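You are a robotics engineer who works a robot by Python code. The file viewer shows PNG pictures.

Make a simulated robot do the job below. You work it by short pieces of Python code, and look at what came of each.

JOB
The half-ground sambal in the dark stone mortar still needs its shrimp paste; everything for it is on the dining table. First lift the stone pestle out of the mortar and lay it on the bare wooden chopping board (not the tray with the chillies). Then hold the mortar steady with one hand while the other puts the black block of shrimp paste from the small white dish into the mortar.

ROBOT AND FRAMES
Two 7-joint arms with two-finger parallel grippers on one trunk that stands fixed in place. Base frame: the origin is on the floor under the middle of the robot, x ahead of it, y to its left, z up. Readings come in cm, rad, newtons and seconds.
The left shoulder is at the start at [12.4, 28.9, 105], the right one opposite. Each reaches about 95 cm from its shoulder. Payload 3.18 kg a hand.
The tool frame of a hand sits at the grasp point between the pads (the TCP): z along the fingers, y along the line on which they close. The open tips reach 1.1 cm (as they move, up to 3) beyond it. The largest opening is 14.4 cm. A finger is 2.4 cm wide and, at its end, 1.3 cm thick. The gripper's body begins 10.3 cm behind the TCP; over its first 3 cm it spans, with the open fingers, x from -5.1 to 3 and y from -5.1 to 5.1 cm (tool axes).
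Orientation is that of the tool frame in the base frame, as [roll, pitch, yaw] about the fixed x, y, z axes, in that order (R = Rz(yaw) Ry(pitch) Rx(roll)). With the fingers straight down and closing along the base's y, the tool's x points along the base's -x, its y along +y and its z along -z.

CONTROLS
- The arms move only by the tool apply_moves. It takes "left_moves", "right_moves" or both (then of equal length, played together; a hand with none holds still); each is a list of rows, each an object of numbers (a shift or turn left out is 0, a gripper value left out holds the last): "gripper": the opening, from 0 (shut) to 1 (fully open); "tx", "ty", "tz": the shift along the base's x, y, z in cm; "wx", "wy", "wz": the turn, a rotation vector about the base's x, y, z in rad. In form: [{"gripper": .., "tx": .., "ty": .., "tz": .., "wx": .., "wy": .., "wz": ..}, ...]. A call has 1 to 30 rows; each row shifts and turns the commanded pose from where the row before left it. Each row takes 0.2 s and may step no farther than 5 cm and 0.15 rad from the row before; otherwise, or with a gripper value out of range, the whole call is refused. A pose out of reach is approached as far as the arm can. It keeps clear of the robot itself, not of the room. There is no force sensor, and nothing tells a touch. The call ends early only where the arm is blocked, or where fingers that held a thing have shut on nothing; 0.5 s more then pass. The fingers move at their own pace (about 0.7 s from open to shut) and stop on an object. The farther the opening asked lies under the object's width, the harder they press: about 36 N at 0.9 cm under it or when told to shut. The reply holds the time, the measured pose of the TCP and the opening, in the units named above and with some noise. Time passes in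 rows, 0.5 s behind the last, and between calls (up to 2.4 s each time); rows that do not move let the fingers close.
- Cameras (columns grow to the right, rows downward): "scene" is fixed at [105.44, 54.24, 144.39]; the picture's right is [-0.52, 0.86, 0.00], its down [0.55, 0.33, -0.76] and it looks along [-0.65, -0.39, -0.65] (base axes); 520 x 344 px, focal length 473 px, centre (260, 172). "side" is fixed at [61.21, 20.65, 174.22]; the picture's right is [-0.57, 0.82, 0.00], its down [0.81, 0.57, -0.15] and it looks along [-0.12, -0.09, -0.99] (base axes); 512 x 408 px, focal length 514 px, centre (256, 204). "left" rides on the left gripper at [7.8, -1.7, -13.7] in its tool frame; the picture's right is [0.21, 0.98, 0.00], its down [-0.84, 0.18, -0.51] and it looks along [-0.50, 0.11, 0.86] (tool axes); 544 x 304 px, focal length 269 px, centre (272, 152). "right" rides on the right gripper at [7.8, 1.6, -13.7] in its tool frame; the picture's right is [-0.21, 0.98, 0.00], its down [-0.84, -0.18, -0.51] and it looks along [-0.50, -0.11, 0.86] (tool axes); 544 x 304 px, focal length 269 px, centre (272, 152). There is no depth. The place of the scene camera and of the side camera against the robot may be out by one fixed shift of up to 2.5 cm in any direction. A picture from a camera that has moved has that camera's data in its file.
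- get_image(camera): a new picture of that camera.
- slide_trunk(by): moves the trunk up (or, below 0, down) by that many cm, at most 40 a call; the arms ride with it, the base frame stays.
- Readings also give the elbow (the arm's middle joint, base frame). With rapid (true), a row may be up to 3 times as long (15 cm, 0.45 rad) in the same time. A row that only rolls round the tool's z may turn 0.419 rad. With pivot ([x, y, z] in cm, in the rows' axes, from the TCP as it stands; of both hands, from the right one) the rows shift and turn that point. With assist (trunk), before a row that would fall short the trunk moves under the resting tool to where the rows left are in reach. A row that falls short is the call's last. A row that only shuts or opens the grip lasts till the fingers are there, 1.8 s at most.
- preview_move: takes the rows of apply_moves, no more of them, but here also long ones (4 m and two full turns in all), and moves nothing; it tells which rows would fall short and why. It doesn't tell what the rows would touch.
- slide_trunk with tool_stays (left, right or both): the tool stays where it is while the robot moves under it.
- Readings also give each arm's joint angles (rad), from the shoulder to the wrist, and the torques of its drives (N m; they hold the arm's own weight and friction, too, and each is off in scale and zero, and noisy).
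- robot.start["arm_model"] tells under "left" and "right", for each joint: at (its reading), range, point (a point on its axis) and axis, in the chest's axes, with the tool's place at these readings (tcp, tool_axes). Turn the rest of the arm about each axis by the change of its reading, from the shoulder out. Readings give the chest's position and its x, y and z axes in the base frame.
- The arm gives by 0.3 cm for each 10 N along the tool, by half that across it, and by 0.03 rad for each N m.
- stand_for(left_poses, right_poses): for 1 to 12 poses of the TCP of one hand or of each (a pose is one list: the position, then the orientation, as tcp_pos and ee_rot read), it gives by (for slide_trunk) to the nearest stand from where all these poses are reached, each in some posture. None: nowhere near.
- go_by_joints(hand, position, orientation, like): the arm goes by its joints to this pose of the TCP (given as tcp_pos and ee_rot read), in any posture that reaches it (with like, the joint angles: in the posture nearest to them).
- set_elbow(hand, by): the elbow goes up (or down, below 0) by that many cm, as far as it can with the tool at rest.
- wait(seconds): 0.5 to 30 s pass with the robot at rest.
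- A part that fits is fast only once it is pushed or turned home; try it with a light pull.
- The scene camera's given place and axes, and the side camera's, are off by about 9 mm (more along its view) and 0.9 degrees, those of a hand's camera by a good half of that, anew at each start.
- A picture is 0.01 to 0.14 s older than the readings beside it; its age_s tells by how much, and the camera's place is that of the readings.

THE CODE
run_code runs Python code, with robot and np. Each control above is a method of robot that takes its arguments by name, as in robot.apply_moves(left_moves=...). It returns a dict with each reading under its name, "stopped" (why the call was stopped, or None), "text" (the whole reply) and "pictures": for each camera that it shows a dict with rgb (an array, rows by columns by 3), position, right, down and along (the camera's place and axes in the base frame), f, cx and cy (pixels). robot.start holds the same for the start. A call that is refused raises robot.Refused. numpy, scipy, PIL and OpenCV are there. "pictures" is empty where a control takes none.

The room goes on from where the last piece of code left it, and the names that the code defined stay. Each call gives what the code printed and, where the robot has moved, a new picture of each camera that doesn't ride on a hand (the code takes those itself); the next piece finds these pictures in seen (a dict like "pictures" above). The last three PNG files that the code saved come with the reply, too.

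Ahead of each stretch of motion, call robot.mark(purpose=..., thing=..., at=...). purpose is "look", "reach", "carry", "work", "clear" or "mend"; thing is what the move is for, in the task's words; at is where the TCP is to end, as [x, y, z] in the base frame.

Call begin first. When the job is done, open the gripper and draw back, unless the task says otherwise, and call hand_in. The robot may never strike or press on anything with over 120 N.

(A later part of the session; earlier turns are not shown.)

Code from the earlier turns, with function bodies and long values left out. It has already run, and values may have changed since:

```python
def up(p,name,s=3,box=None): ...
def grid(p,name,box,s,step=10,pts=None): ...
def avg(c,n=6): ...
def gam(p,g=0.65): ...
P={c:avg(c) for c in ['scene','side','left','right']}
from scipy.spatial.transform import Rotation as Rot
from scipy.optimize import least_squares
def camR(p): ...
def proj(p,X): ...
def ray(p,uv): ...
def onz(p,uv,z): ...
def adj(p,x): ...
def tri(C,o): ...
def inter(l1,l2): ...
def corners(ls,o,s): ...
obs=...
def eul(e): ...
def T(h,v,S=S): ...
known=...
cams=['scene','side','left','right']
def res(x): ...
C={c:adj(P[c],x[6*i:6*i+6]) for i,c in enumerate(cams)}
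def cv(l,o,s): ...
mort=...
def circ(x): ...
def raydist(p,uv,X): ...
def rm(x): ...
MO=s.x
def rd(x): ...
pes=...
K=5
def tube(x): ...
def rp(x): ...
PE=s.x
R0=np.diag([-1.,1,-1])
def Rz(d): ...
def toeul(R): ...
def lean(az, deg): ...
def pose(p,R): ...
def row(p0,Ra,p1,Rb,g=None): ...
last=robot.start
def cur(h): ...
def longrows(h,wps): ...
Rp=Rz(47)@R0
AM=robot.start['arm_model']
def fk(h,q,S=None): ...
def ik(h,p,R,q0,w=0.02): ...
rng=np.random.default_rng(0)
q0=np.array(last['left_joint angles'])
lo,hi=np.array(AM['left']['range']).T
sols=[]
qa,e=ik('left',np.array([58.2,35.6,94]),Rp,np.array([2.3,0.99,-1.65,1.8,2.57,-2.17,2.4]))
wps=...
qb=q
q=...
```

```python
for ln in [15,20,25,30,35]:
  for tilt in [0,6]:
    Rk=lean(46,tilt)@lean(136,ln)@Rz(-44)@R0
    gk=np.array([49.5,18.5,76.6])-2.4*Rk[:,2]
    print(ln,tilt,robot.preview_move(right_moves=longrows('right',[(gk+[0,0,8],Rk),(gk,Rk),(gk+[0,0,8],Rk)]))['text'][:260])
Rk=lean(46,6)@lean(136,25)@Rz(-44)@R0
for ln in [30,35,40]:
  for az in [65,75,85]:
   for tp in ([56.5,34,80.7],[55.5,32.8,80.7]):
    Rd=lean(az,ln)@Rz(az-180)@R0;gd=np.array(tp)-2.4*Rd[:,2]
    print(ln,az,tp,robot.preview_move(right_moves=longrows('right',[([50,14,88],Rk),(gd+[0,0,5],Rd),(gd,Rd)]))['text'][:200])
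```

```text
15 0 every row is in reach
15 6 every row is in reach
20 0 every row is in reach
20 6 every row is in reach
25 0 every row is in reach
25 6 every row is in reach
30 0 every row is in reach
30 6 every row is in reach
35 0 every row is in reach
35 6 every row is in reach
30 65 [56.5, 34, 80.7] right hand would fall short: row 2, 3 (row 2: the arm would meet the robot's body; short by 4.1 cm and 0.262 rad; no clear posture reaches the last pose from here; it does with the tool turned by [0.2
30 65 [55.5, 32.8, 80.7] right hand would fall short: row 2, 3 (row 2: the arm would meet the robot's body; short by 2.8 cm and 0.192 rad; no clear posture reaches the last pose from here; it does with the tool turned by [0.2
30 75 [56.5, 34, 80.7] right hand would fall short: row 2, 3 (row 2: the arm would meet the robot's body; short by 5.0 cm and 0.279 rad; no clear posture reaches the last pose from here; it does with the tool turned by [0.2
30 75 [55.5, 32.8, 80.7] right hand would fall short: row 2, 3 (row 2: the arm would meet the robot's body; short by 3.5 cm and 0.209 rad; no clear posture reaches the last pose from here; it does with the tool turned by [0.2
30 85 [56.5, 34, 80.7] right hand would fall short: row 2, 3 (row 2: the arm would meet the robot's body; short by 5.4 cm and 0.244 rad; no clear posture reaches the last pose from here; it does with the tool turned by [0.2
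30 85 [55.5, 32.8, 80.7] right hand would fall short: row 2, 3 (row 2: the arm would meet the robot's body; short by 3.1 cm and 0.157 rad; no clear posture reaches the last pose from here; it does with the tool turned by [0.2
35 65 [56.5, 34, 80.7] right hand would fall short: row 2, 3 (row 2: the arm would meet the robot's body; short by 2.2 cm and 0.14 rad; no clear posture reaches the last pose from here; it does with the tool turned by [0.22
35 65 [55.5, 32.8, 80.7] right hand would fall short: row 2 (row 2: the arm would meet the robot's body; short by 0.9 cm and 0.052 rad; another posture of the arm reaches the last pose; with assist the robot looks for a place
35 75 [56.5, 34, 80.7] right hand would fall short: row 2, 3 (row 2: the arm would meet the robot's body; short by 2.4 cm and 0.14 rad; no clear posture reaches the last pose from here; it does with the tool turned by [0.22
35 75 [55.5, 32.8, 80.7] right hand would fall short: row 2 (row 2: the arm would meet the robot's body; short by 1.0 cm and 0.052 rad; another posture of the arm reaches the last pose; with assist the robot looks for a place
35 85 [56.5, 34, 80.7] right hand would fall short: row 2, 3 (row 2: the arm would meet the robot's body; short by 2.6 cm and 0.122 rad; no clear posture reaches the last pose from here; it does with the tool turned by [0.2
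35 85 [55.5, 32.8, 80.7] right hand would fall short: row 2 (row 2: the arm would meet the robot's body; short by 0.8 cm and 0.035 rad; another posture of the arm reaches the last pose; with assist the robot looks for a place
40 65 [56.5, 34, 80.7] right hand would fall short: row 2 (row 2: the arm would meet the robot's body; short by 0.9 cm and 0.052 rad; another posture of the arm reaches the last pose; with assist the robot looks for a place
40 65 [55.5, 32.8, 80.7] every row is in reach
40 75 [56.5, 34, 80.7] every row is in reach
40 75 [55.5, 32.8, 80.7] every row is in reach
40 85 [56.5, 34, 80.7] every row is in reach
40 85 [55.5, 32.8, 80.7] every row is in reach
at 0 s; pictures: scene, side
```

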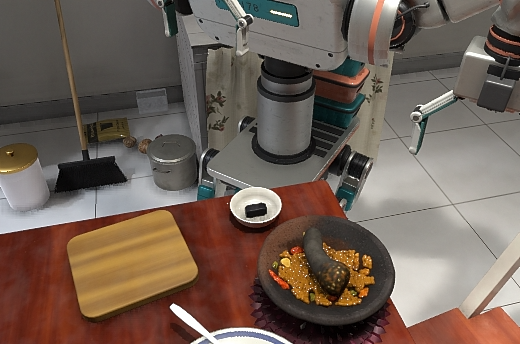

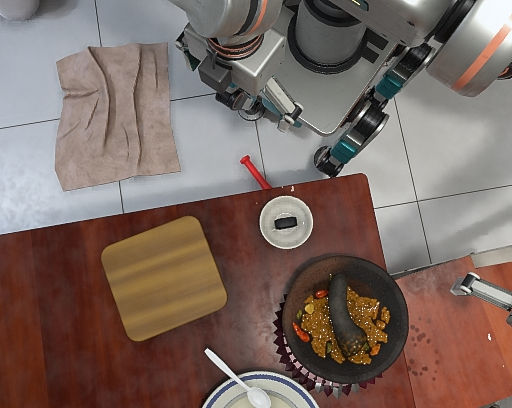

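```python
from scipy.spatial.transform import Slerp
from scipy.interpolate import PchipInterpolator
def plan(h,wps,n=None,g=None,vmax=3.6,wmax=0.13,gspan=(0,1),start=None):
    p,R=start or cur(h)
    ps=np.array([p]+[np.array(w[0],float) for w in wps]);Rs=Rot.from_matrix([R]+[w[1] for w in wps])
    d=np.maximum(np.linalg.norm(np.diff(ps,axis=0),axis=1)/vmax,(Rs[1:]*Rs[:-1].inv()).magnitude()/wmax)+1e-6
    s=np.r_[0,np.cumsum(d)];L=s[-1]
    fp=PchipInterpolator(s,ps);fr=Slerp(s,Rs)
    m=n or max(2,int(np.ceil(L+2)))
    while True:
        v=np.minimum(1,np.minimum(np.arange(m)+0.7,np.arange(m)[::-1]+0.6)/2.6)
        u=np.clip(np.r_[0,np.cumsum(v)]/v.sum()*L,0,L)
        X=fp(u);Q=fr(u).as_matrix();rows=[]
        g0=last[h+'_opening']/14.4
        for i in range(m):
            gi=None
            if g is not None:
                a=np.clip(((i+1)/m-gspan[0])/(gspan[1]-gspan[0]),0,1)
                gi=None if a==0 else np.clip(g0+(g/14.4-g0)*a,0,1)
            rows.append(row(X[i],Q[i],X[i+1],Q[i+1],gi))
        if all(np.linalg.norm([r['tx'],r['ty'],r['tz']])<4.9 and np.linalg.norm([r['wx'],r['wy'],r['wz']])<0.149 for r in rows): return rows
        if n: raise Exception('too few rows')
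        m+=1
def do(left=None,right=None,**k):
    global last
    a={}
    if left:a['left_moves']=left
    if right:a['right_moves']=right
    last=robot.apply_moves(**a,**k);print(last['text']);return last
Ra=lean(47,37)@Rp
G=np.array([58.25,35.7,81.45]);ga=G-1.5*Ra[:,2]
u47=np.array([np.cos(np.radians(47)),np.sin(np.radians(47)),0])
pre=ga+[0,0,6]-2.5*u47
rows=plan('left',[(pre,Ra)],g=6.6,gspan=(0,0.8))
pv=robot.preview_move(left_moves=rows)['text'];print(len(rows),pv)
if 'every row' in pv:
    robot.mark(purpose='reach',thing='stone pestle',at=[float(v) for v in ga])
    do(left=rows)
    P1={c:avg(c,4) for c in cams};S1=last
    grid(gam(P1['left']),'a.png',(0,0,544,304),3,20)
    grid(gam(P1['scene']),'b.png',(215,120,415,344),6)
    grid(gam(P1['side']),'c.png',(245,165,425,408),6)
```

```text
10 every row is in reach
time: 2.6
left_tcp_pos: [55.93, 33.15, 88.77]
left_ee_rot: [-3.136, 0.65, -2.322]
left_opening: 6.63
left_joint angles: [-0.309, 2.562, 0.67, 2.313, 1.869, -1.56, 2.796]
left_joint torques: [13.97, 1.57, 7.81, -3.17, -0.51, -0.47, -0.16]
left_elbow: [34.06, 47.13, 127.8]
right_tcp_pos: [41.82, 3.14, 105.96]
right_ee_rot: [-3.139, -0.002, -3.141]
right_opening: 14.35
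right_joint angles: [2.651, 0.131, -1.555, 1.714, -1.475, 1.916, -2.171]
right_joint torques: [23.69, 5.27, 5.34, -9.73, -0.03, -0.16, -0.17]
right_elbow: [39.93, -30.48, 128.89]
left joints allow a turn about the tool's z of: [6.283, -0.175]
trunk travel left (down, up): [-13.6, 23.3]
chest position: [10.47, -0.04, 105.7]
chest axes: [[0.9329, -0.0001, -0.3602], [0.0001, 1.0, -0.0001], [0.3602, 0.0, 0.9329]]
at 3 s; pictures: scene, side, a.png, b.png, c.png
```

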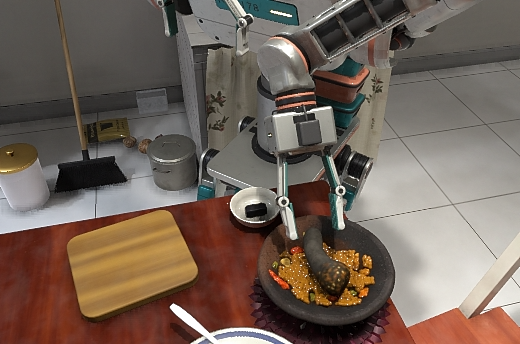

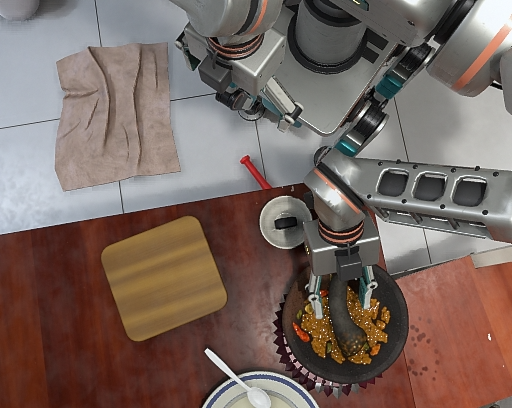

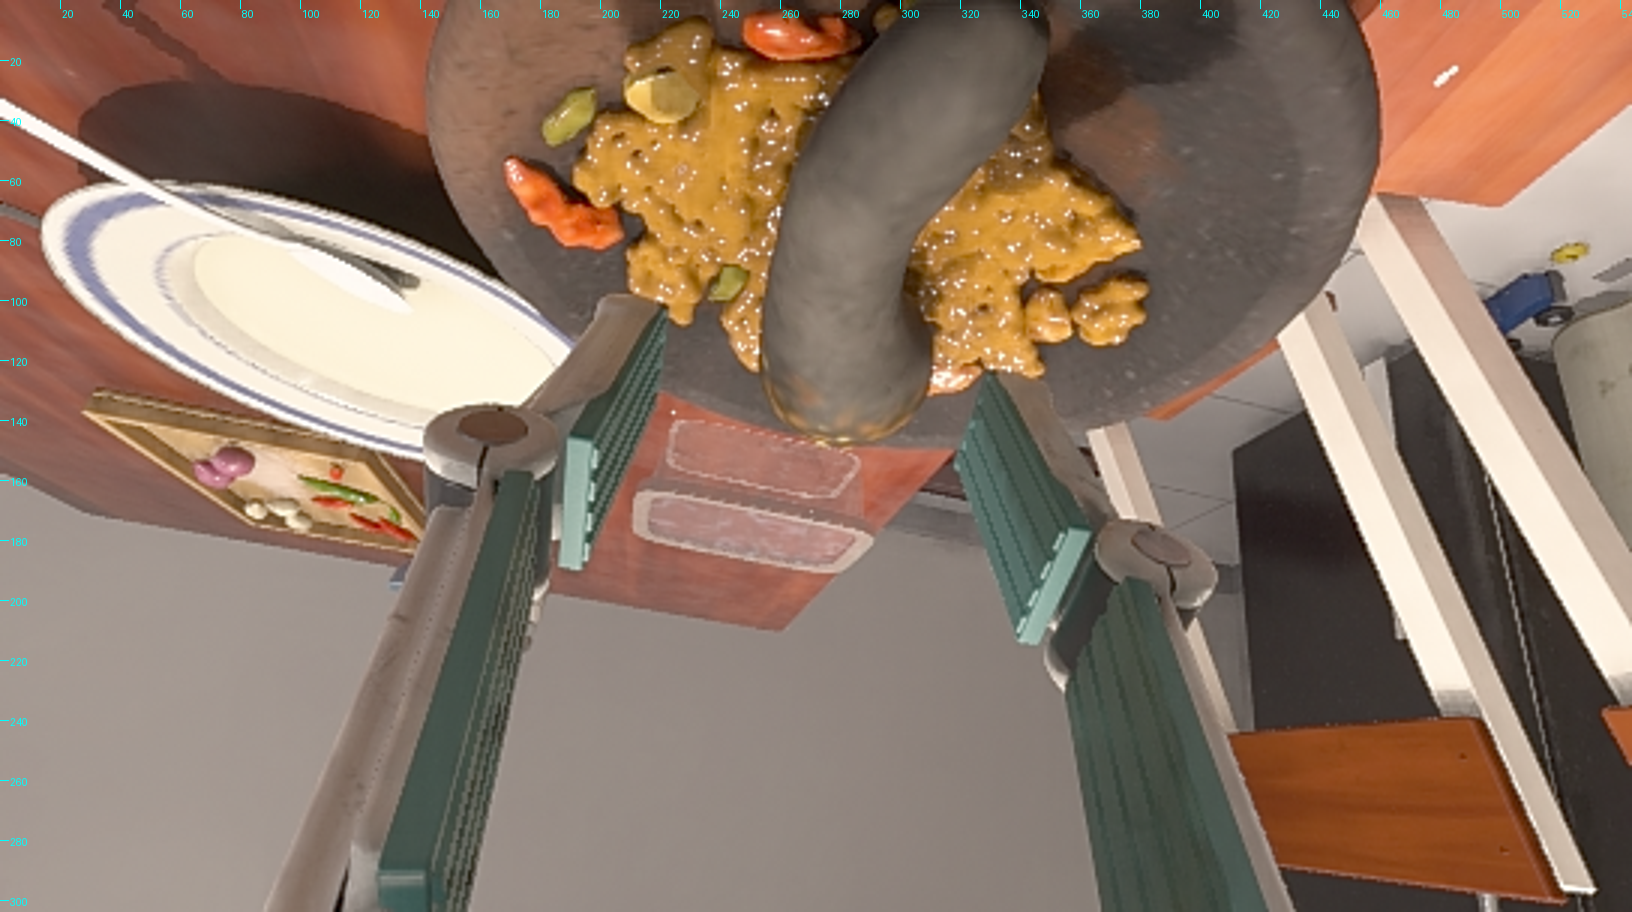

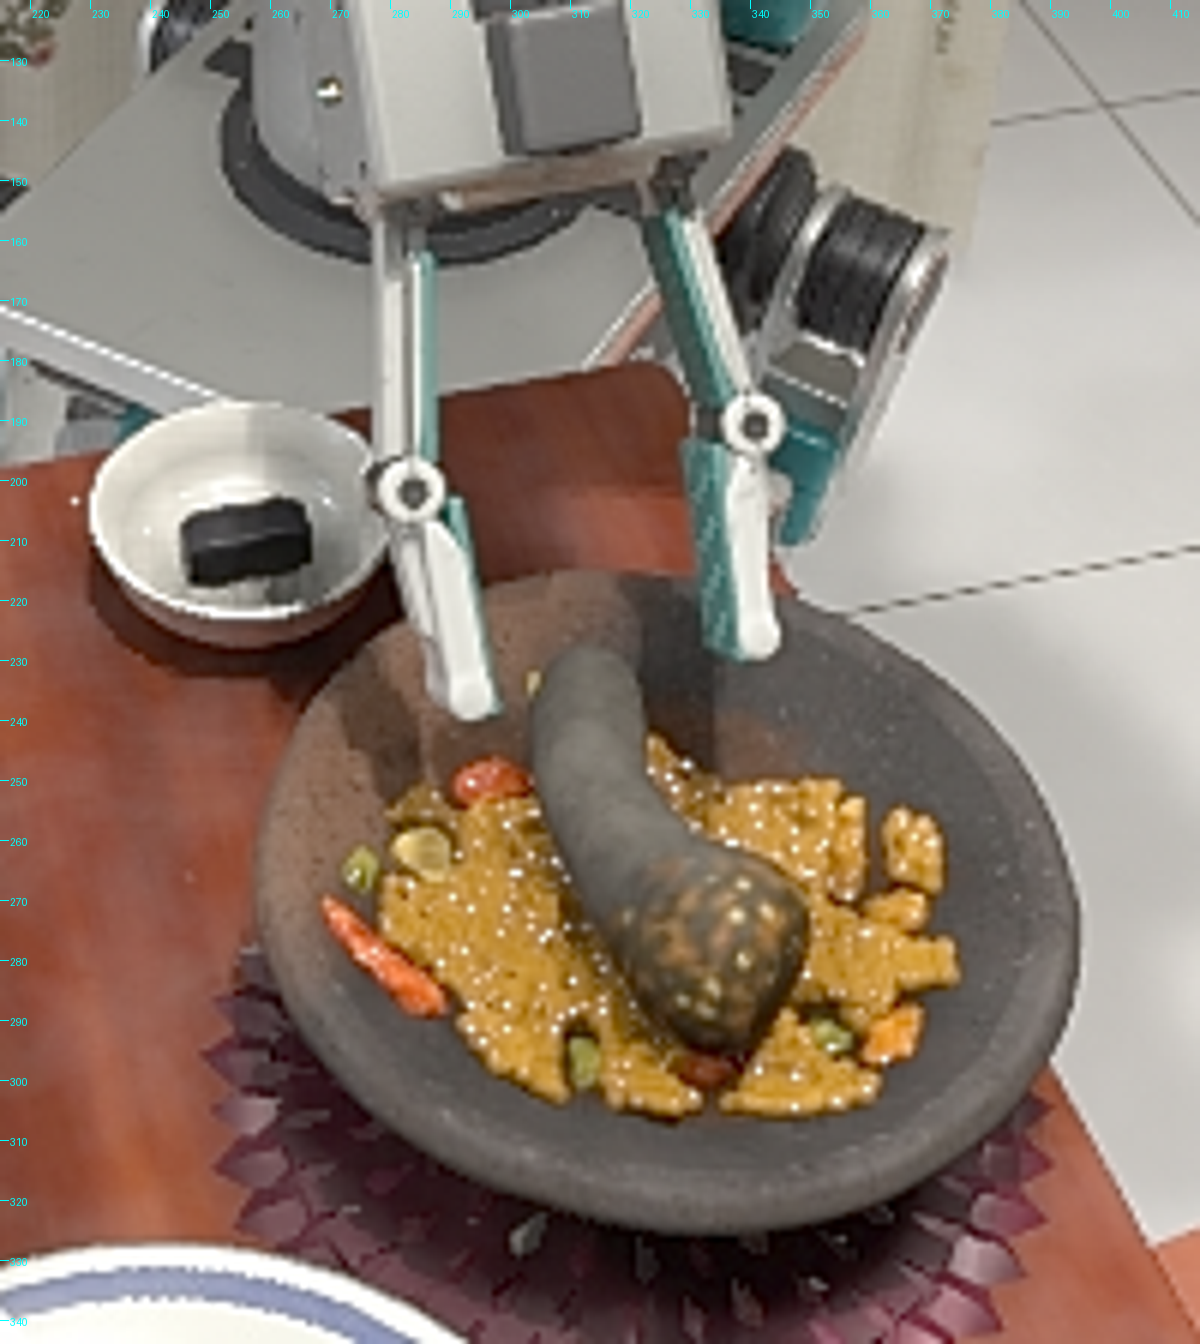

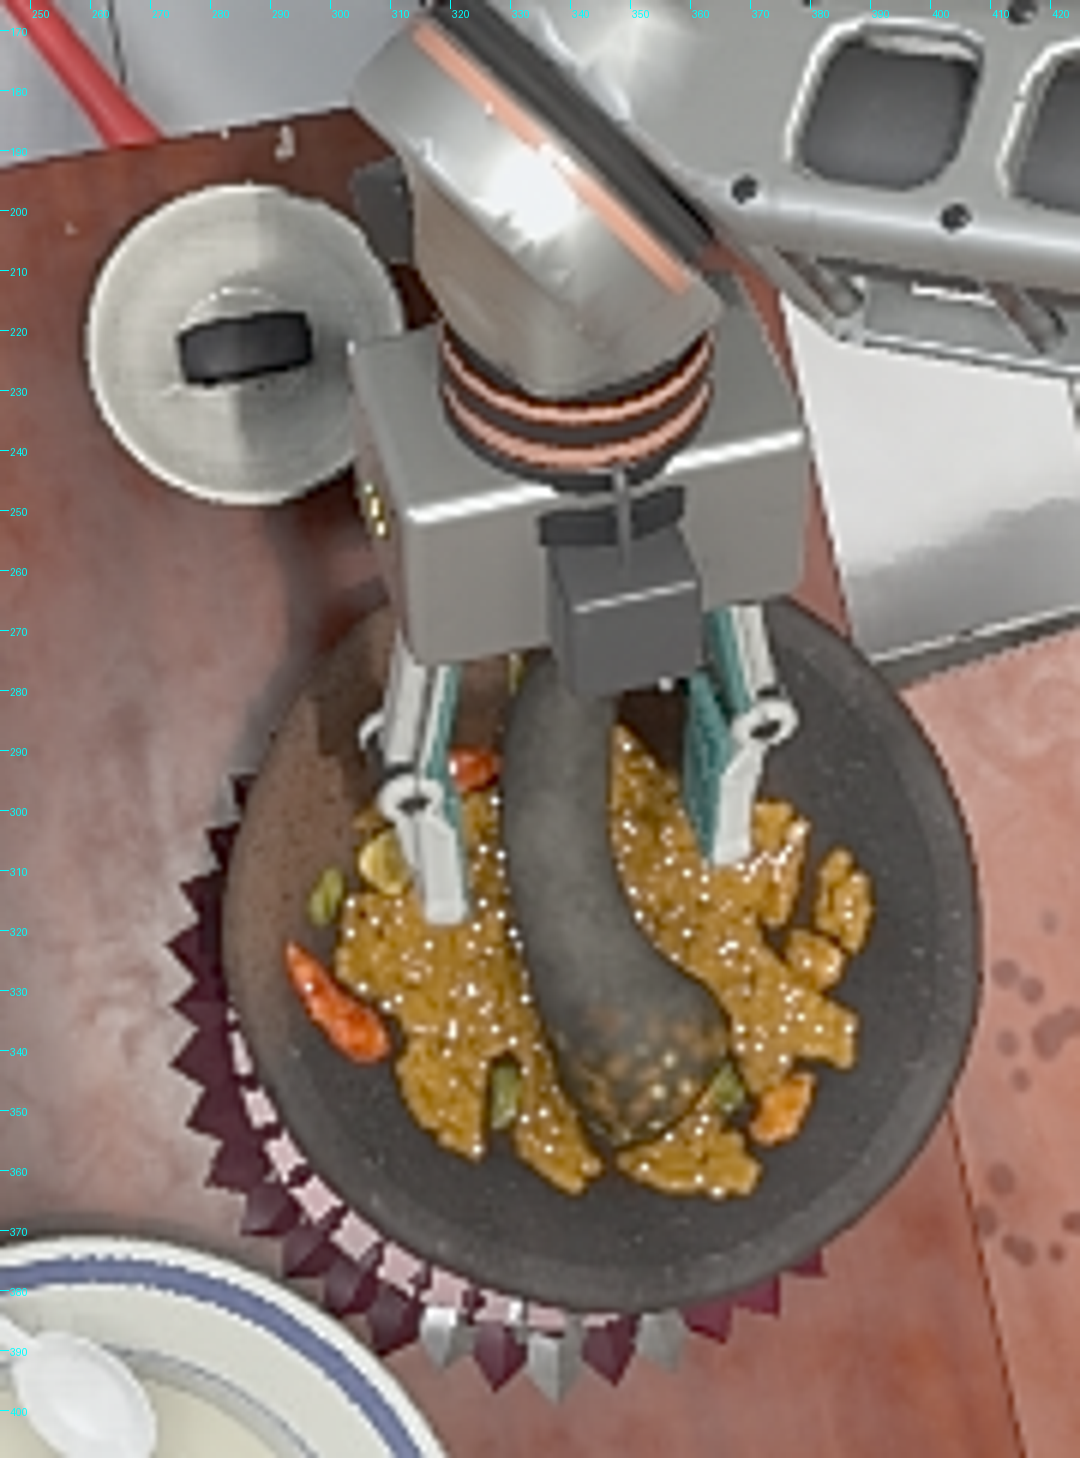

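```python
obs['g4']=dict(scene=(215+421/7,170+665/7),side=(245+327/6,165+896/6))
for n,uv in dict(garlic=(662,94),red=(800,36),g1=(728,283),lr=(598,228),i1=(1048,316),i2=(1110,312),g4=(570,115)).items(): obs[n]['left1']=np.array(uv)/3
PP=dict(P);PP['left1']=P1['left']
cid=lambda c:[i for i,k in enumerate(cams) if c.startswith(k)][0]
kn2=[('left1',(1.2,-1),(668/3,306/3)),('left1',(1.2,1),(987/3,372/3)),('left1',(-1.2,1),(956/3,462/3)),('left1',(-1.2,-1),(662/3,392/3)),
('scene',(-1.2,-1),(215+502/6,120+713/6)),('scene',(-1.2,1),(215+731/6,120+660/6)),('side',(-1.2,-1),(245+469/6,165+921/6)),('side',(-1.2,1),(245+703/6,165+868/6))]
def bundle():
    global C,XB,xb
    names=list(obs);X0=np.array([tri(PP,obs[n]) for n in names])
    def res(x):
        C={c:adj(PP[c],x[6*cid(c):6*cid(c)+6]) for c in PP}
        sh=x[24:27];X=x[28:].reshape(-1,3);r=[]
        for n,Xn in zip(names,X):
            for c,uv in obs[n].items(): r+=list((proj(C[c],Xn)-uv)/(0.7 if c in cams else 1.5))
        for c,Xk,uv in known: r+=list((proj(C[c],Xk)-uv)/(1.5 if cid(c)<2 else 3))
        for c,k,uv in kn2: r+=list((proj(C[c],T('left',[k[0],k[1]*3.31,2.8+x[27]],S1))-uv)/(1 if cid(c)<2 else 3))
        for i,c in enumerate(cams):
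            if i<2: r+=list((C[c]['position']-P[c]['position']-sh)/0.7)+list(x[6*i+3:6*i+6]/0.011)
            else: r+=list(x[6*i:6*i+3]/[0.35,0.35,0.7])+list(x[6*i+3:6*i+6]/0.007)
        return np.r_[r,sh/1.2,x[27]/0.3]
    sol=least_squares(res,np.r_[np.zeros(28),X0.ravel()],loss='soft_l1');xb=sol.x
    print(sol.cost,xb[:24].reshape(4,6).round(3),'tip',2.8+xb[27])
    C={c:adj(PP[c],xb[6*cid(c):6*cid(c)+6]) for c in PP};XB=dict(zip(names,xb[28:].reshape(-1,3)))
    for n,Xn in XB.items(): print(n,Xn.round(2),[(proj(C[c],Xn)-uv).round(1).tolist() for c,uv in obs[n].items()])
bundle()
pes['left1']=np.array([(880,35),(840,90),(800,150),(778,220),(765,300),(763,380),(785,425),(840,446),(900,430),(932,380),(922,320),(905,275),(925,230),(975,170),(1025,110),(1048,40)])/3
s=least_squares(rp,PE,loss='soft_l1',f_scale=0.1);PE=s.x;print(s.x.reshape(K,4).round(2),s.fun.std())
mort['left1']=np.array([(445,10),(426,100),(440,190),(490,270),(560,335),(700,402),(920,448),(1100,425),(1200,385),(1290,320),(1355,230),(1381,130),(1358,15)])/3
s=least_squares(rm,MO);print('mortar',s.x.round(2),s.fun.std());MO=s.x
Tt=tube(PE);print(Tt[80:150:10].round(2))
d=ray(C['left1'],(525,297));print('chair top',[ (C['left1']['position']+d*k).round(0) for k in (70,75,80)])
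```

```text
17.402719597360544 [[-1.459  1.027  1.003 -0.002  0.007  0.001]
 [-0.624  0.223 -0.074 -0.003 -0.001 -0.002]
 [-0.093 -0.138  1.486  0.004  0.006  0.003]
 [-0.132 -0.425 -0.194 -0.003  0.003  0.   ]] tip 3.1846062979940313
crumb1 [49.32 11.62 74.74] [[0.1, -0.0], [-0.2, -0.0], [0.1, -0.0]]
crumb2 [43.81 13.94 74.76] [[-0.3, -0.0], [0.2, -0.1]]
crumb3 [42.97 15.77 74.77] [[-0.4, 0.0], [0.2, -0.2]]
garlic [60.24 30.93 79.76] [[-0.1, 0.1], [-0.1, -0.2], [0.0, 0.0], [0.2, 0.2]]
red [56.75 31.23 79.49] [[0.2, 0.2], [-0.3, -0.3], [0.6, -0.4], [-1.6, -0.2]]
g1 [63.88 37.72 79.34] [[0.1, -0.0], [0.2, -0.0], [0.0, 0.4], [0.1, -0.8]]
g2 [59.91 42.98 79.58] [[-0.4, -0.2], [-0.1, -0.4], [0.8, 0.3]]
or [59.54 44.5  80.1 ] [[-0.1, -0.2], [-0.2, 0.0], [0.3, 0.0]]
g3 [53.11 30.75 80.21] [[-0.1, -0.5], [0.3, 0.2], [0.1, 0.2], [-0.3, -0.1]]
lr [64.88 33.41 80.2 ] [[-0.4, 0.3], [0.3, 0.2], [-0.4, -0.2], [0.8, 0.5]]
i1 [55.3  43.05 79.75] [[-0.2, 0.2], [-0.1, 0.3], [-0.1, -0.6], [0.2, 1.7]]
i2 [53.36 42.71 80.17] [[-0.1, 0.3], [0.1, -0.0], [-0.1, -0.1], [0.2, 0.4]]
spoon [76.74 19.77 79.94] [[-0.2, 0.1], [-0.0, -0.3], [0.3, -0.0]]
block [49.52 18.59 77.42] [[0.2, 0.1], [0.2, -0.2], [-0.1, 0.3]]
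ch1 [39.97 74.92 44.6 ] [[0.1, 0.1], [-0.2, -0.1]]
ch2 [43.94 81.3  44.52] [[-0.1, -0.0], [0.1, 0.0]]
b0 [57.48  3.18 76.44] [[0.5, 0.1], [0.1, -0.0], [-0.4, 0.4]]
b1 [67.94 18.94 76.7 ] [[0.2, -0.0], [0.2, 0.1], [-0.3, 0.2]]
b2 [84.71  8.06 76.54] [[0.1, -0.1], [-0.2, 0.2], [-0.1, -0.1]]
b3 [74.25 -7.78 76.46] [[0.0, 0.1], [-0.0, -0.1], [0.0, 0.1]]
g4 [62.12 29.97 80.42] [[0.1, 0.0], [-0.0, -0.0], [-0.2, -0.0]]
[[53.11 32.51 80.88  1.26]
 [55.46 33.55 81.03  1.62]
 [57.65 35.14 81.32  1.61]
 [59.36 37.18 81.53  1.8 ]
 [60.44 39.58 81.97  2.54]] 0.13128683733798646
mortar [57.99 36.92 80.81 11.25  0.16] 0.096933881153675
[[56.84 34.46 81.21  1.62]
 [57.26 34.8  81.27  1.61]
 [57.67 35.15 81.33  1.61]
 [58.06 35.53 81.37  1.62]
 [58.42 35.93 81.41  1.64]
 [58.77 36.34 81.45  1.68]
 [59.09 36.77 81.49  1.73]]
chair top [array([40., 92., 93.]), array([39., 97., 93.]), array([ 39., 102.,  93.])]
at 3 s; pictures: none, as the robot has not moved
```

```python
G=np.array([58.22,35.82,81.4]);ga=G-1.6*Ra[:,2]
rows=plan('left',[(ga,Ra)],g=5.8,vmax=2.2,gspan=(0,0.5))
pv=robot.preview_move(left_moves=rows)['text'];print(len(rows),pv)
if 'every row' in pv:
    robot.mark(purpose='reach',thing='stone pestle',at=[float(v) for v in ga])
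    do(left=rows);print(ga)
    if np.linalg.norm(cur('left')[0]-ga)<0.45 and not last['stopped']:
        do(left=[dict(gripper=0.24),dict(gripper=0.13),dict(gripper=0.13)])
    P2={c:avg(c,2) for c in cams};S2=last
    grid(gam(P2['left']),'a.png',(0,0,544,304),3,20)
    grid(gam(P2['scene']),'b.png',(215,120,415,344),6)
```

```text
6 every row is in reach
time: 4.4
left_tcp_pos: [57.56, 35.09, 82.72]
left_ee_rot: [3.14, 0.645, -2.321]
left_opening: 5.82
left_joint angles: [-0.581, 2.421, 0.77, 2.269, 1.714, -1.716, 2.855]
left_joint torques: [14.95, 1.34, 8.19, -2.03, -0.51, -0.41, -0.22]
left_elbow: [37.53, 51.16, 120.03]
right_tcp_pos: [41.85, 3.14, 105.92]
right_ee_rot: [-3.139, -0.004, -3.141]
right_opening: 14.35
right_joint angles: [2.653, 0.131, -1.555, 1.714, -1.475, 1.916, -2.171]
right_joint torques: [25.29, 4.96, 5.28, -9.48, -0.04, 0.05, -0.12]
right_elbow: [40.15, -30.52, 128.73]
left joints allow a turn about the tool's z of: [5.934, -0.175]
trunk travel left (down, up): [-13.6, 23.3]
chest position: [10.52, -0.05, 105.66]
chest axes: [[0.9322, 0.0, -0.3619], [0.0, 1.0, 0.0], [0.3619, 0.0, 0.9322]]
[57.56330103 35.11577657 82.67781682]
time: 5.7
left_tcp_pos: [57.54, 35.15, 82.5]
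left_ee_rot: [3.14, 0.641, -2.318]
left_opening: 3.63
left_joint angles: [-0.581, 2.421, 0.768, 2.269, 1.716, -1.712, 2.854]
left_joint torques: [17.61, 2.37, 8.7, -2.34, -0.85, -0.86, -0.22]
left_elbow: [36.97, 51.33, 120.1]
right_tcp_pos: [41.85, 3.16, 105.94]
right_ee_rot: [-3.139, -0.004, -3.141]
right_opening: 14.35
right_joint angles: [2.653, 0.131, -1.555, 1.714, -1.475, 1.916, -2.171]
right_joint torques: [24.98, 5.7, 5.04, -9.39, -0.04, -0.1, -0.11]
right_elbow: [40.15, -30.52, 128.73]
left joints allow a turn about the tool's z of: [5.934, -0.175]
trunk travel left (down, up): [-13.6, 23.3]
chest position: [10.53, -0.04, 105.65]
chest axes: [[0.9322, 0.0, -0.362], [0.0, 1.0, -0.0001], [0.362, 0.0001, 0.9322]]
at 8 s; pictures: scene, side, a.png, b.png
```

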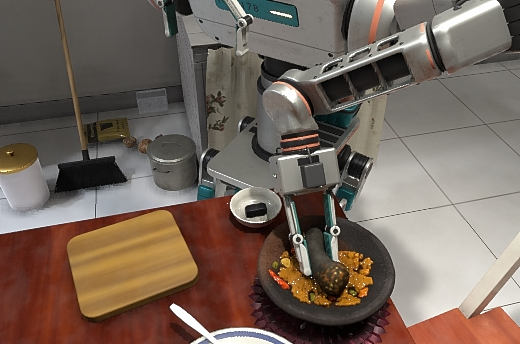

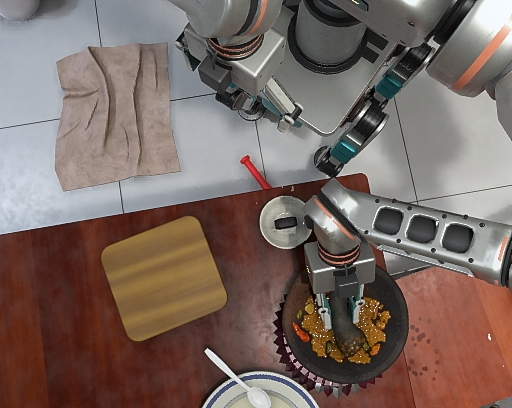

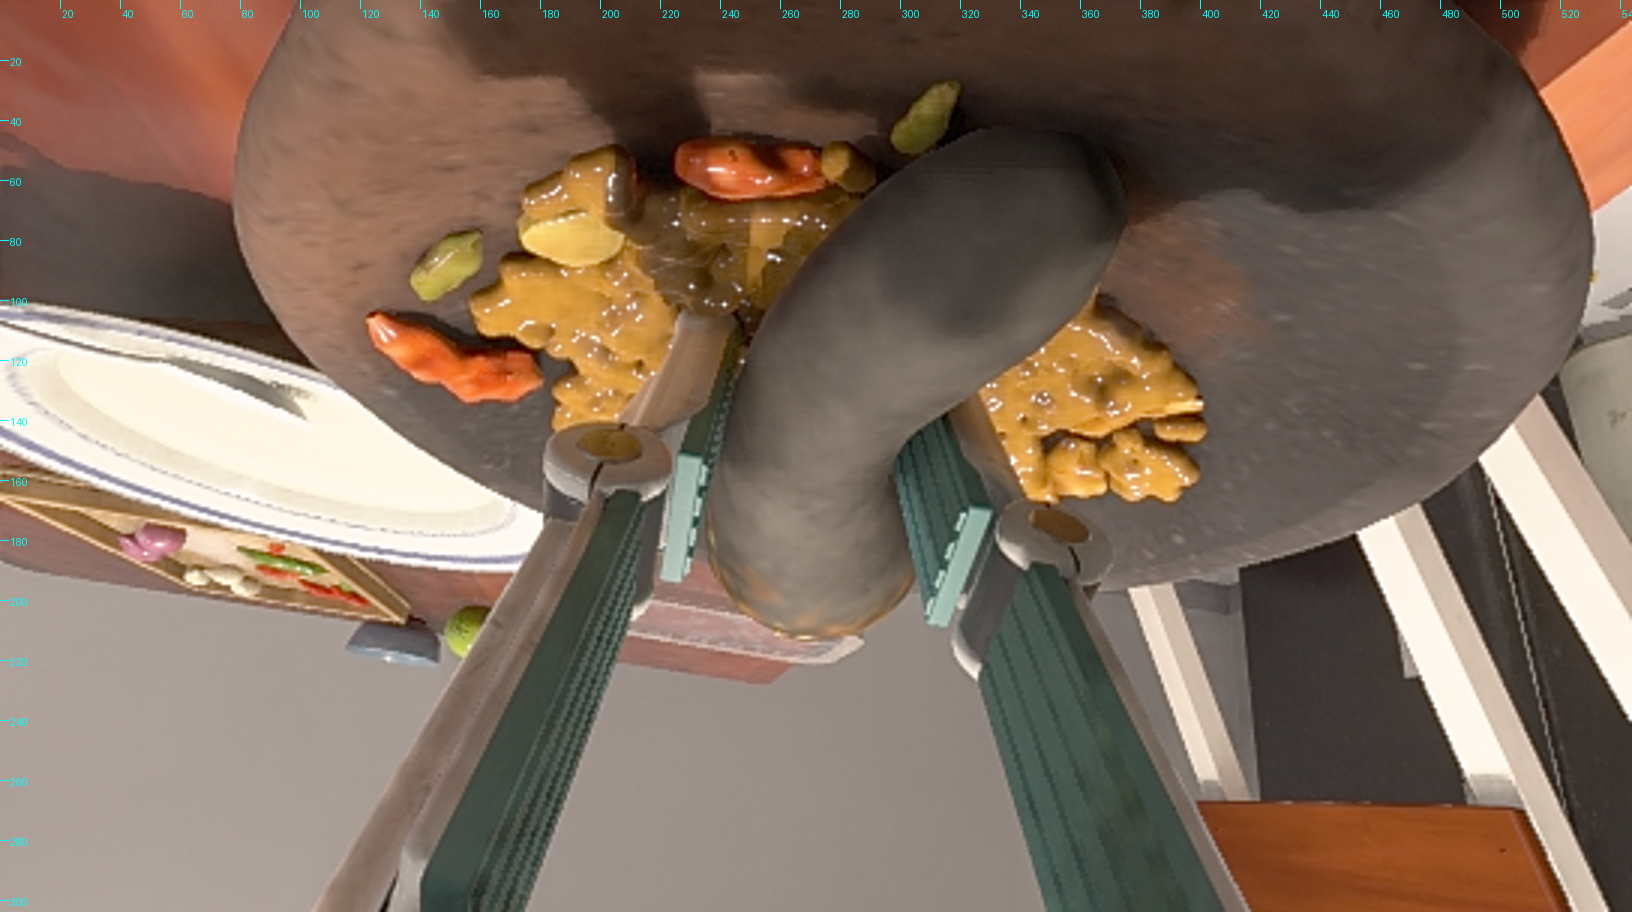

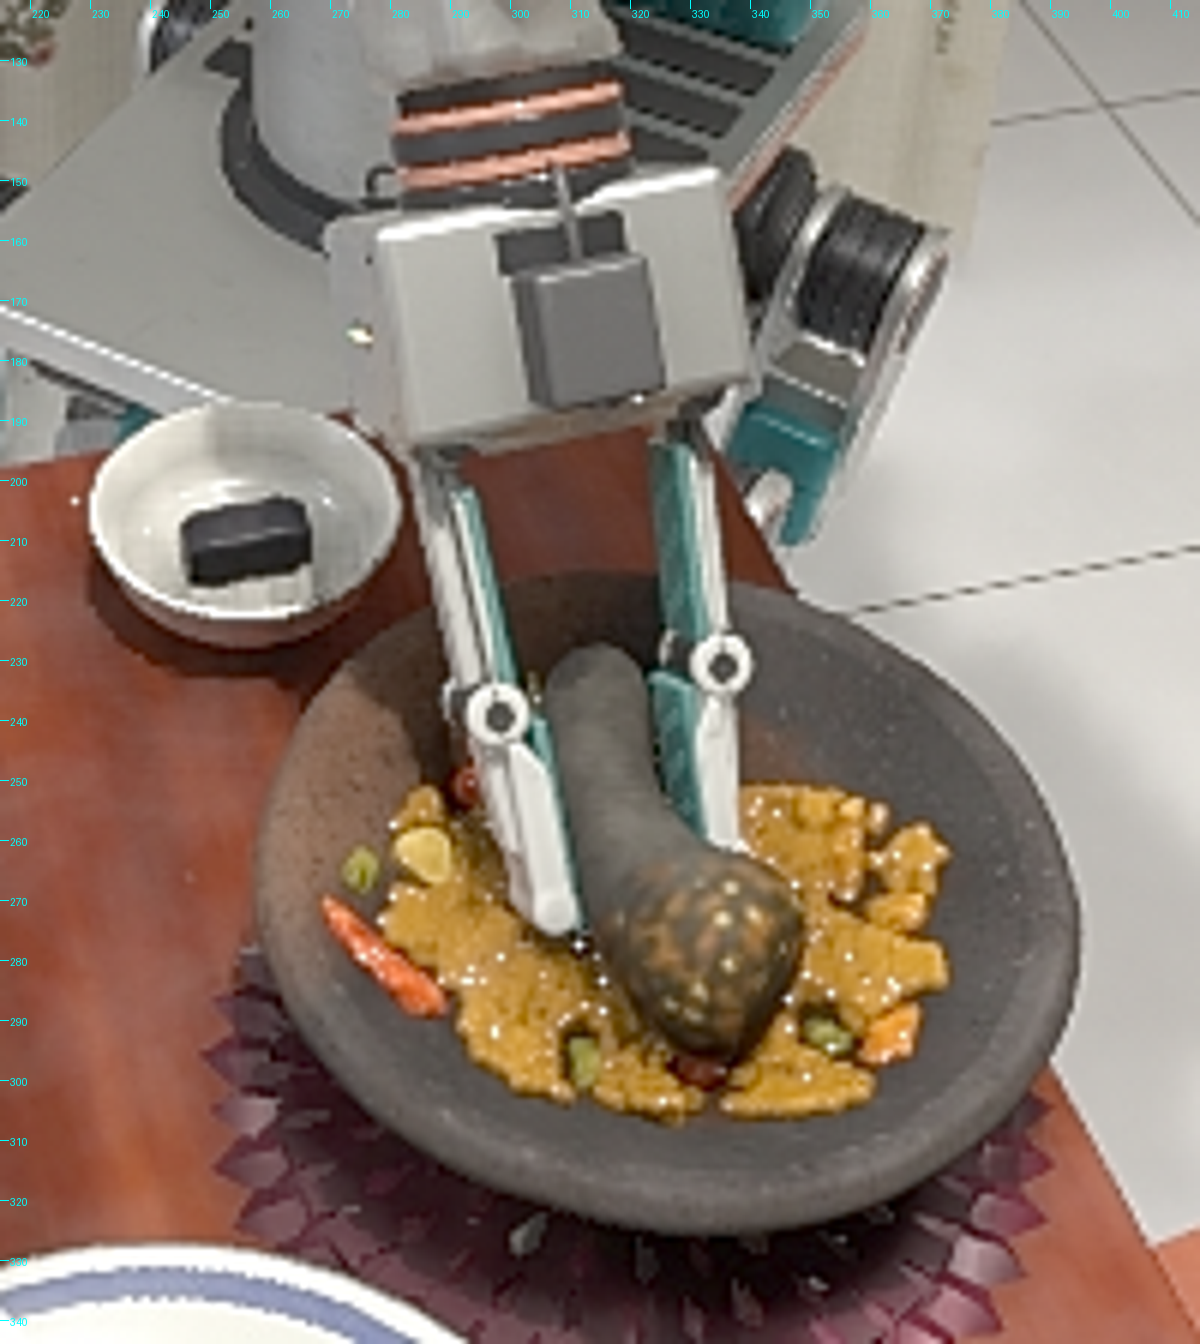

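```python
Rb_=Rz(-100)@Ra;gb=np.array([70.1,5.2,78.6])-1.6*Rb_[:,2]
robot.mark(purpose='carry',thing='stone pestle',at=[float(v) for v in gb])
p,R=cur('left')
rows=plan('left',[(p+[0.1,-0.1,3.5],Ra),(p+[1.2,-2,7],Rz(-8)@Ra)],vmax=2.4)
pv=robot.preview_move(left_moves=rows)['text'];print(len(rows),pv)
if 'every row' in pv:
    do(left=rows)
    P3={c:avg(c,2) for c in cams};S3=last
    grid(gam(P3['left']),'a.png',(0,0,544,304),3,20)
    grid(gam(P3['scene']),'b.png',(215,120,415,344),6)
    rows=plan('left',[([64.5,19,89.5],Rz(-58)@Ra),(gb+[0,0,3.5],Rb_)])
    print(len(rows),robot.preview_move(left_moves=rows)['text'])
```

```text
6 every row is in reach
time: 10.5
left_tcp_pos: [58.79, 33.22, 89.54]
left_ee_rot: [3.137, 0.644, -2.463]
left_opening: 3.63
left_joint angles: [-0.457, 2.388, 0.86, 2.267, 1.829, -1.724, 2.632]
left_joint torques: [17.21, 2.42, 9.67, -4.06, -1.04, -0.81, -0.18]
left_elbow: [34.59, 52.07, 122.48]
right_tcp_pos: [41.87, 3.17, 105.92]
right_ee_rot: [-3.139, -0.004, -3.141]
right_opening: 14.35
right_joint angles: [2.649, 0.131, -1.557, 1.714, -1.475, 1.915, -2.171]
right_joint torques: [24.71, 5.48, 4.53, -9.26, -0.07, -0.02, -0.1]
right_elbow: [40.26, -30.5, 128.76]
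left joints allow a turn about the tool's z of: [5.76, -0.349]
trunk travel left (down, up): [-13.6, 23.3]
chest position: [10.5, -0.03, 105.71]
chest axes: [[0.9329, -0.0001, -0.3601], [0.0, 1.0, -0.0002], [0.3601, 0.0002, 0.9329]]
15 every row is in reach
at 14 s; pictures: scene, side, a.png, b.png
```

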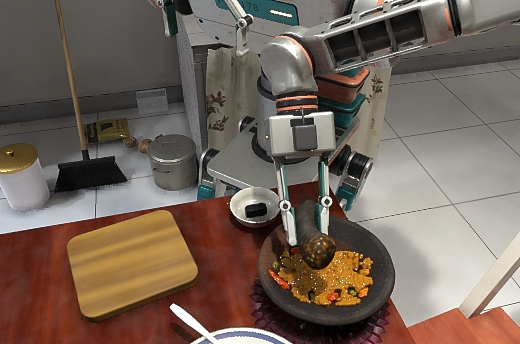

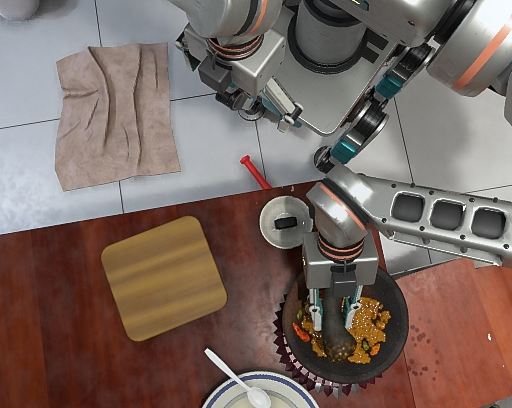

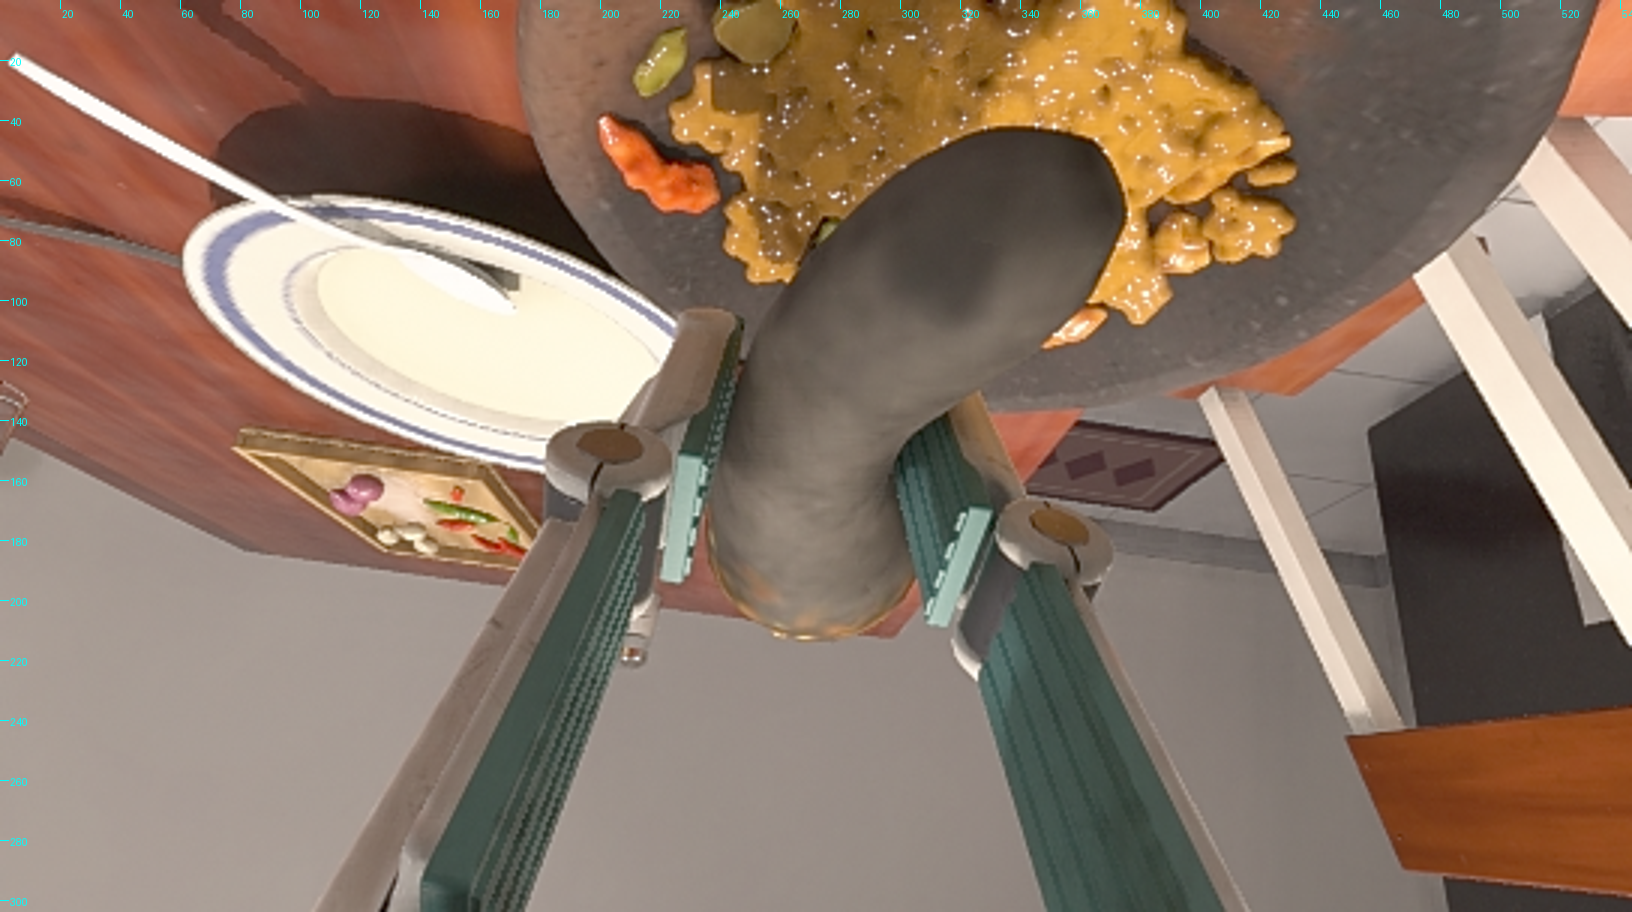

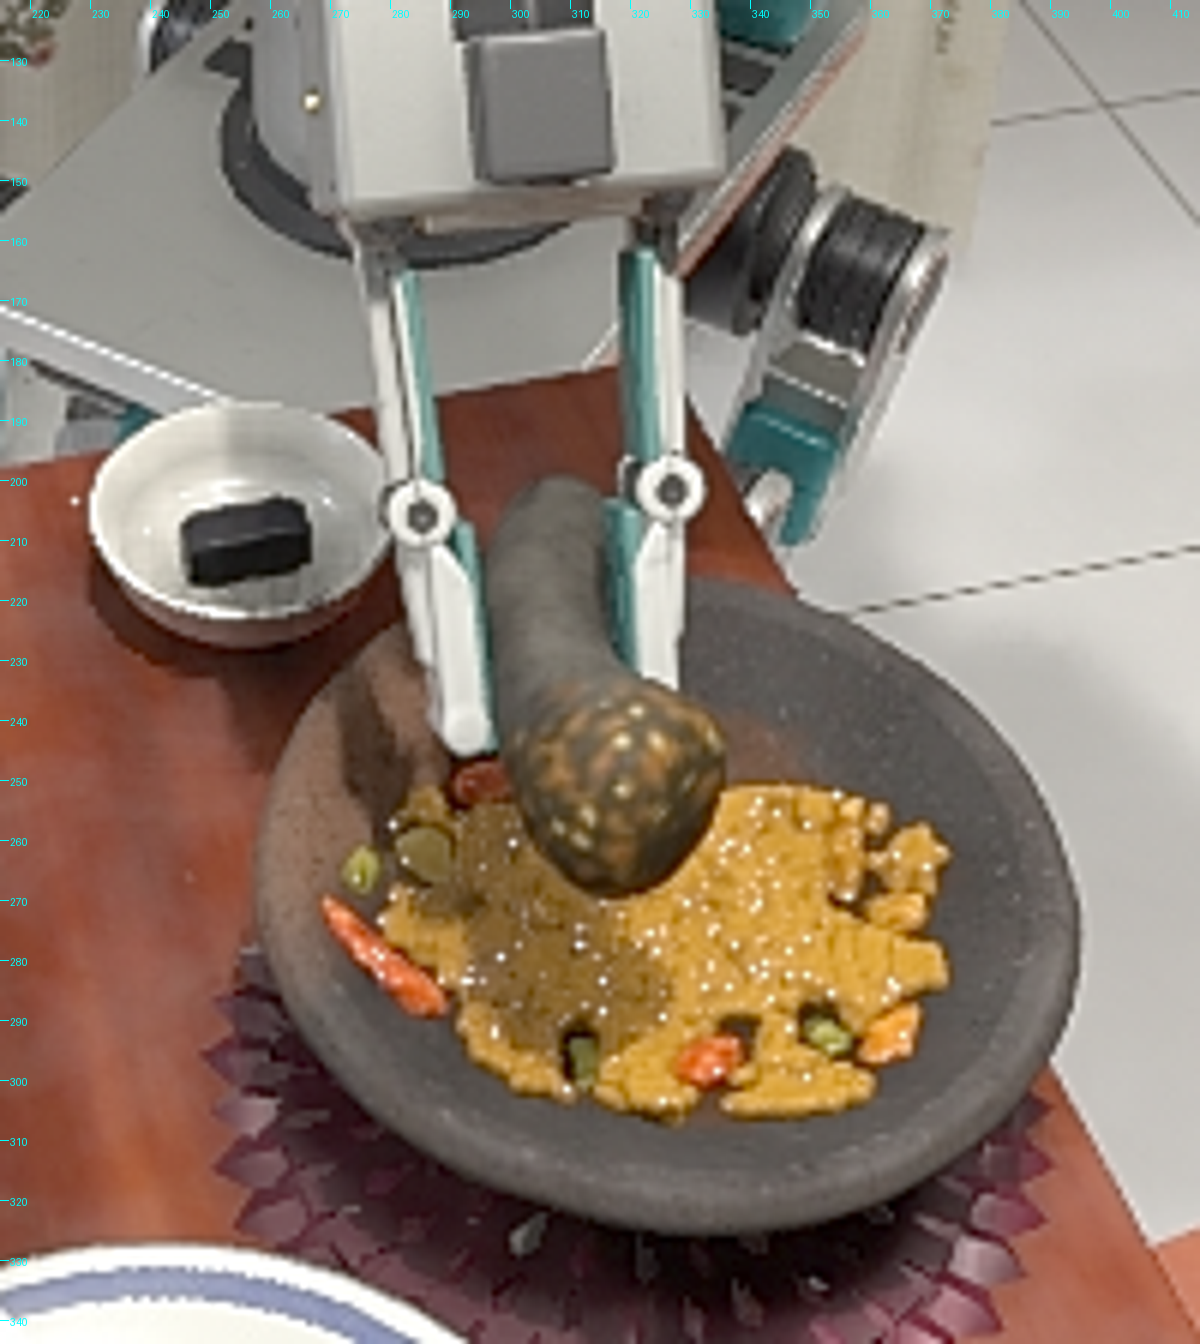

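```python
do(left=rows)
P4={c:avg(c,4) for c in cams};S4=last
def cal(p,c): return adj(p,xb[6*cid(c):6*cid(c)+6])
grid(gam(P4['left']),'a.png',(0,0,544,304),3,20)
grid(gam(P4['scene']),'b.png',(50,170,270,344),7)
grid(gam(P4['right']),'c.png',(230,100,460,274),7)
```

```text
time: 19.8
left_tcp_pos: [69.42, 5.91, 83.34]
left_ee_rot: [-3.138, 0.648, 2.219]
left_opening: 3.63
left_joint angles: [-1.014, 2.55, 1.288, 1.773, 1.717, -0.862, 0.55]
left_joint torques: [23.88, -0.92, 13.57, -2.02, -0.05, 1.08, -0.17]
left_elbow: [43.82, 46.77, 110.1]
right_tcp_pos: [41.87, 3.14, 105.93]
right_ee_rot: [-3.139, -0.004, -3.141]
right_opening: 14.35
right_joint angles: [2.656, 0.131, -1.553, 1.714, -1.475, 1.918, -2.171]
right_joint torques: [25.01, 5.73, 5.24, -9.77, 0.0, -0.02, -0.14]
right_elbow: [39.74, -30.65, 128.94]
left joints allow a turn about the tool's z of: [3.491, -2.443]
trunk travel left (down, up): [-13.6, 23.3]
chest position: [10.72, -0.02, 105.63]
chest axes: [[0.9312, 0.0, -0.3644], [0.0, 1.0, -0.0001], [0.3644, 0.0, 0.9312]]
at 21 s; pictures: scene, side, a.png, b.png, c.png
```

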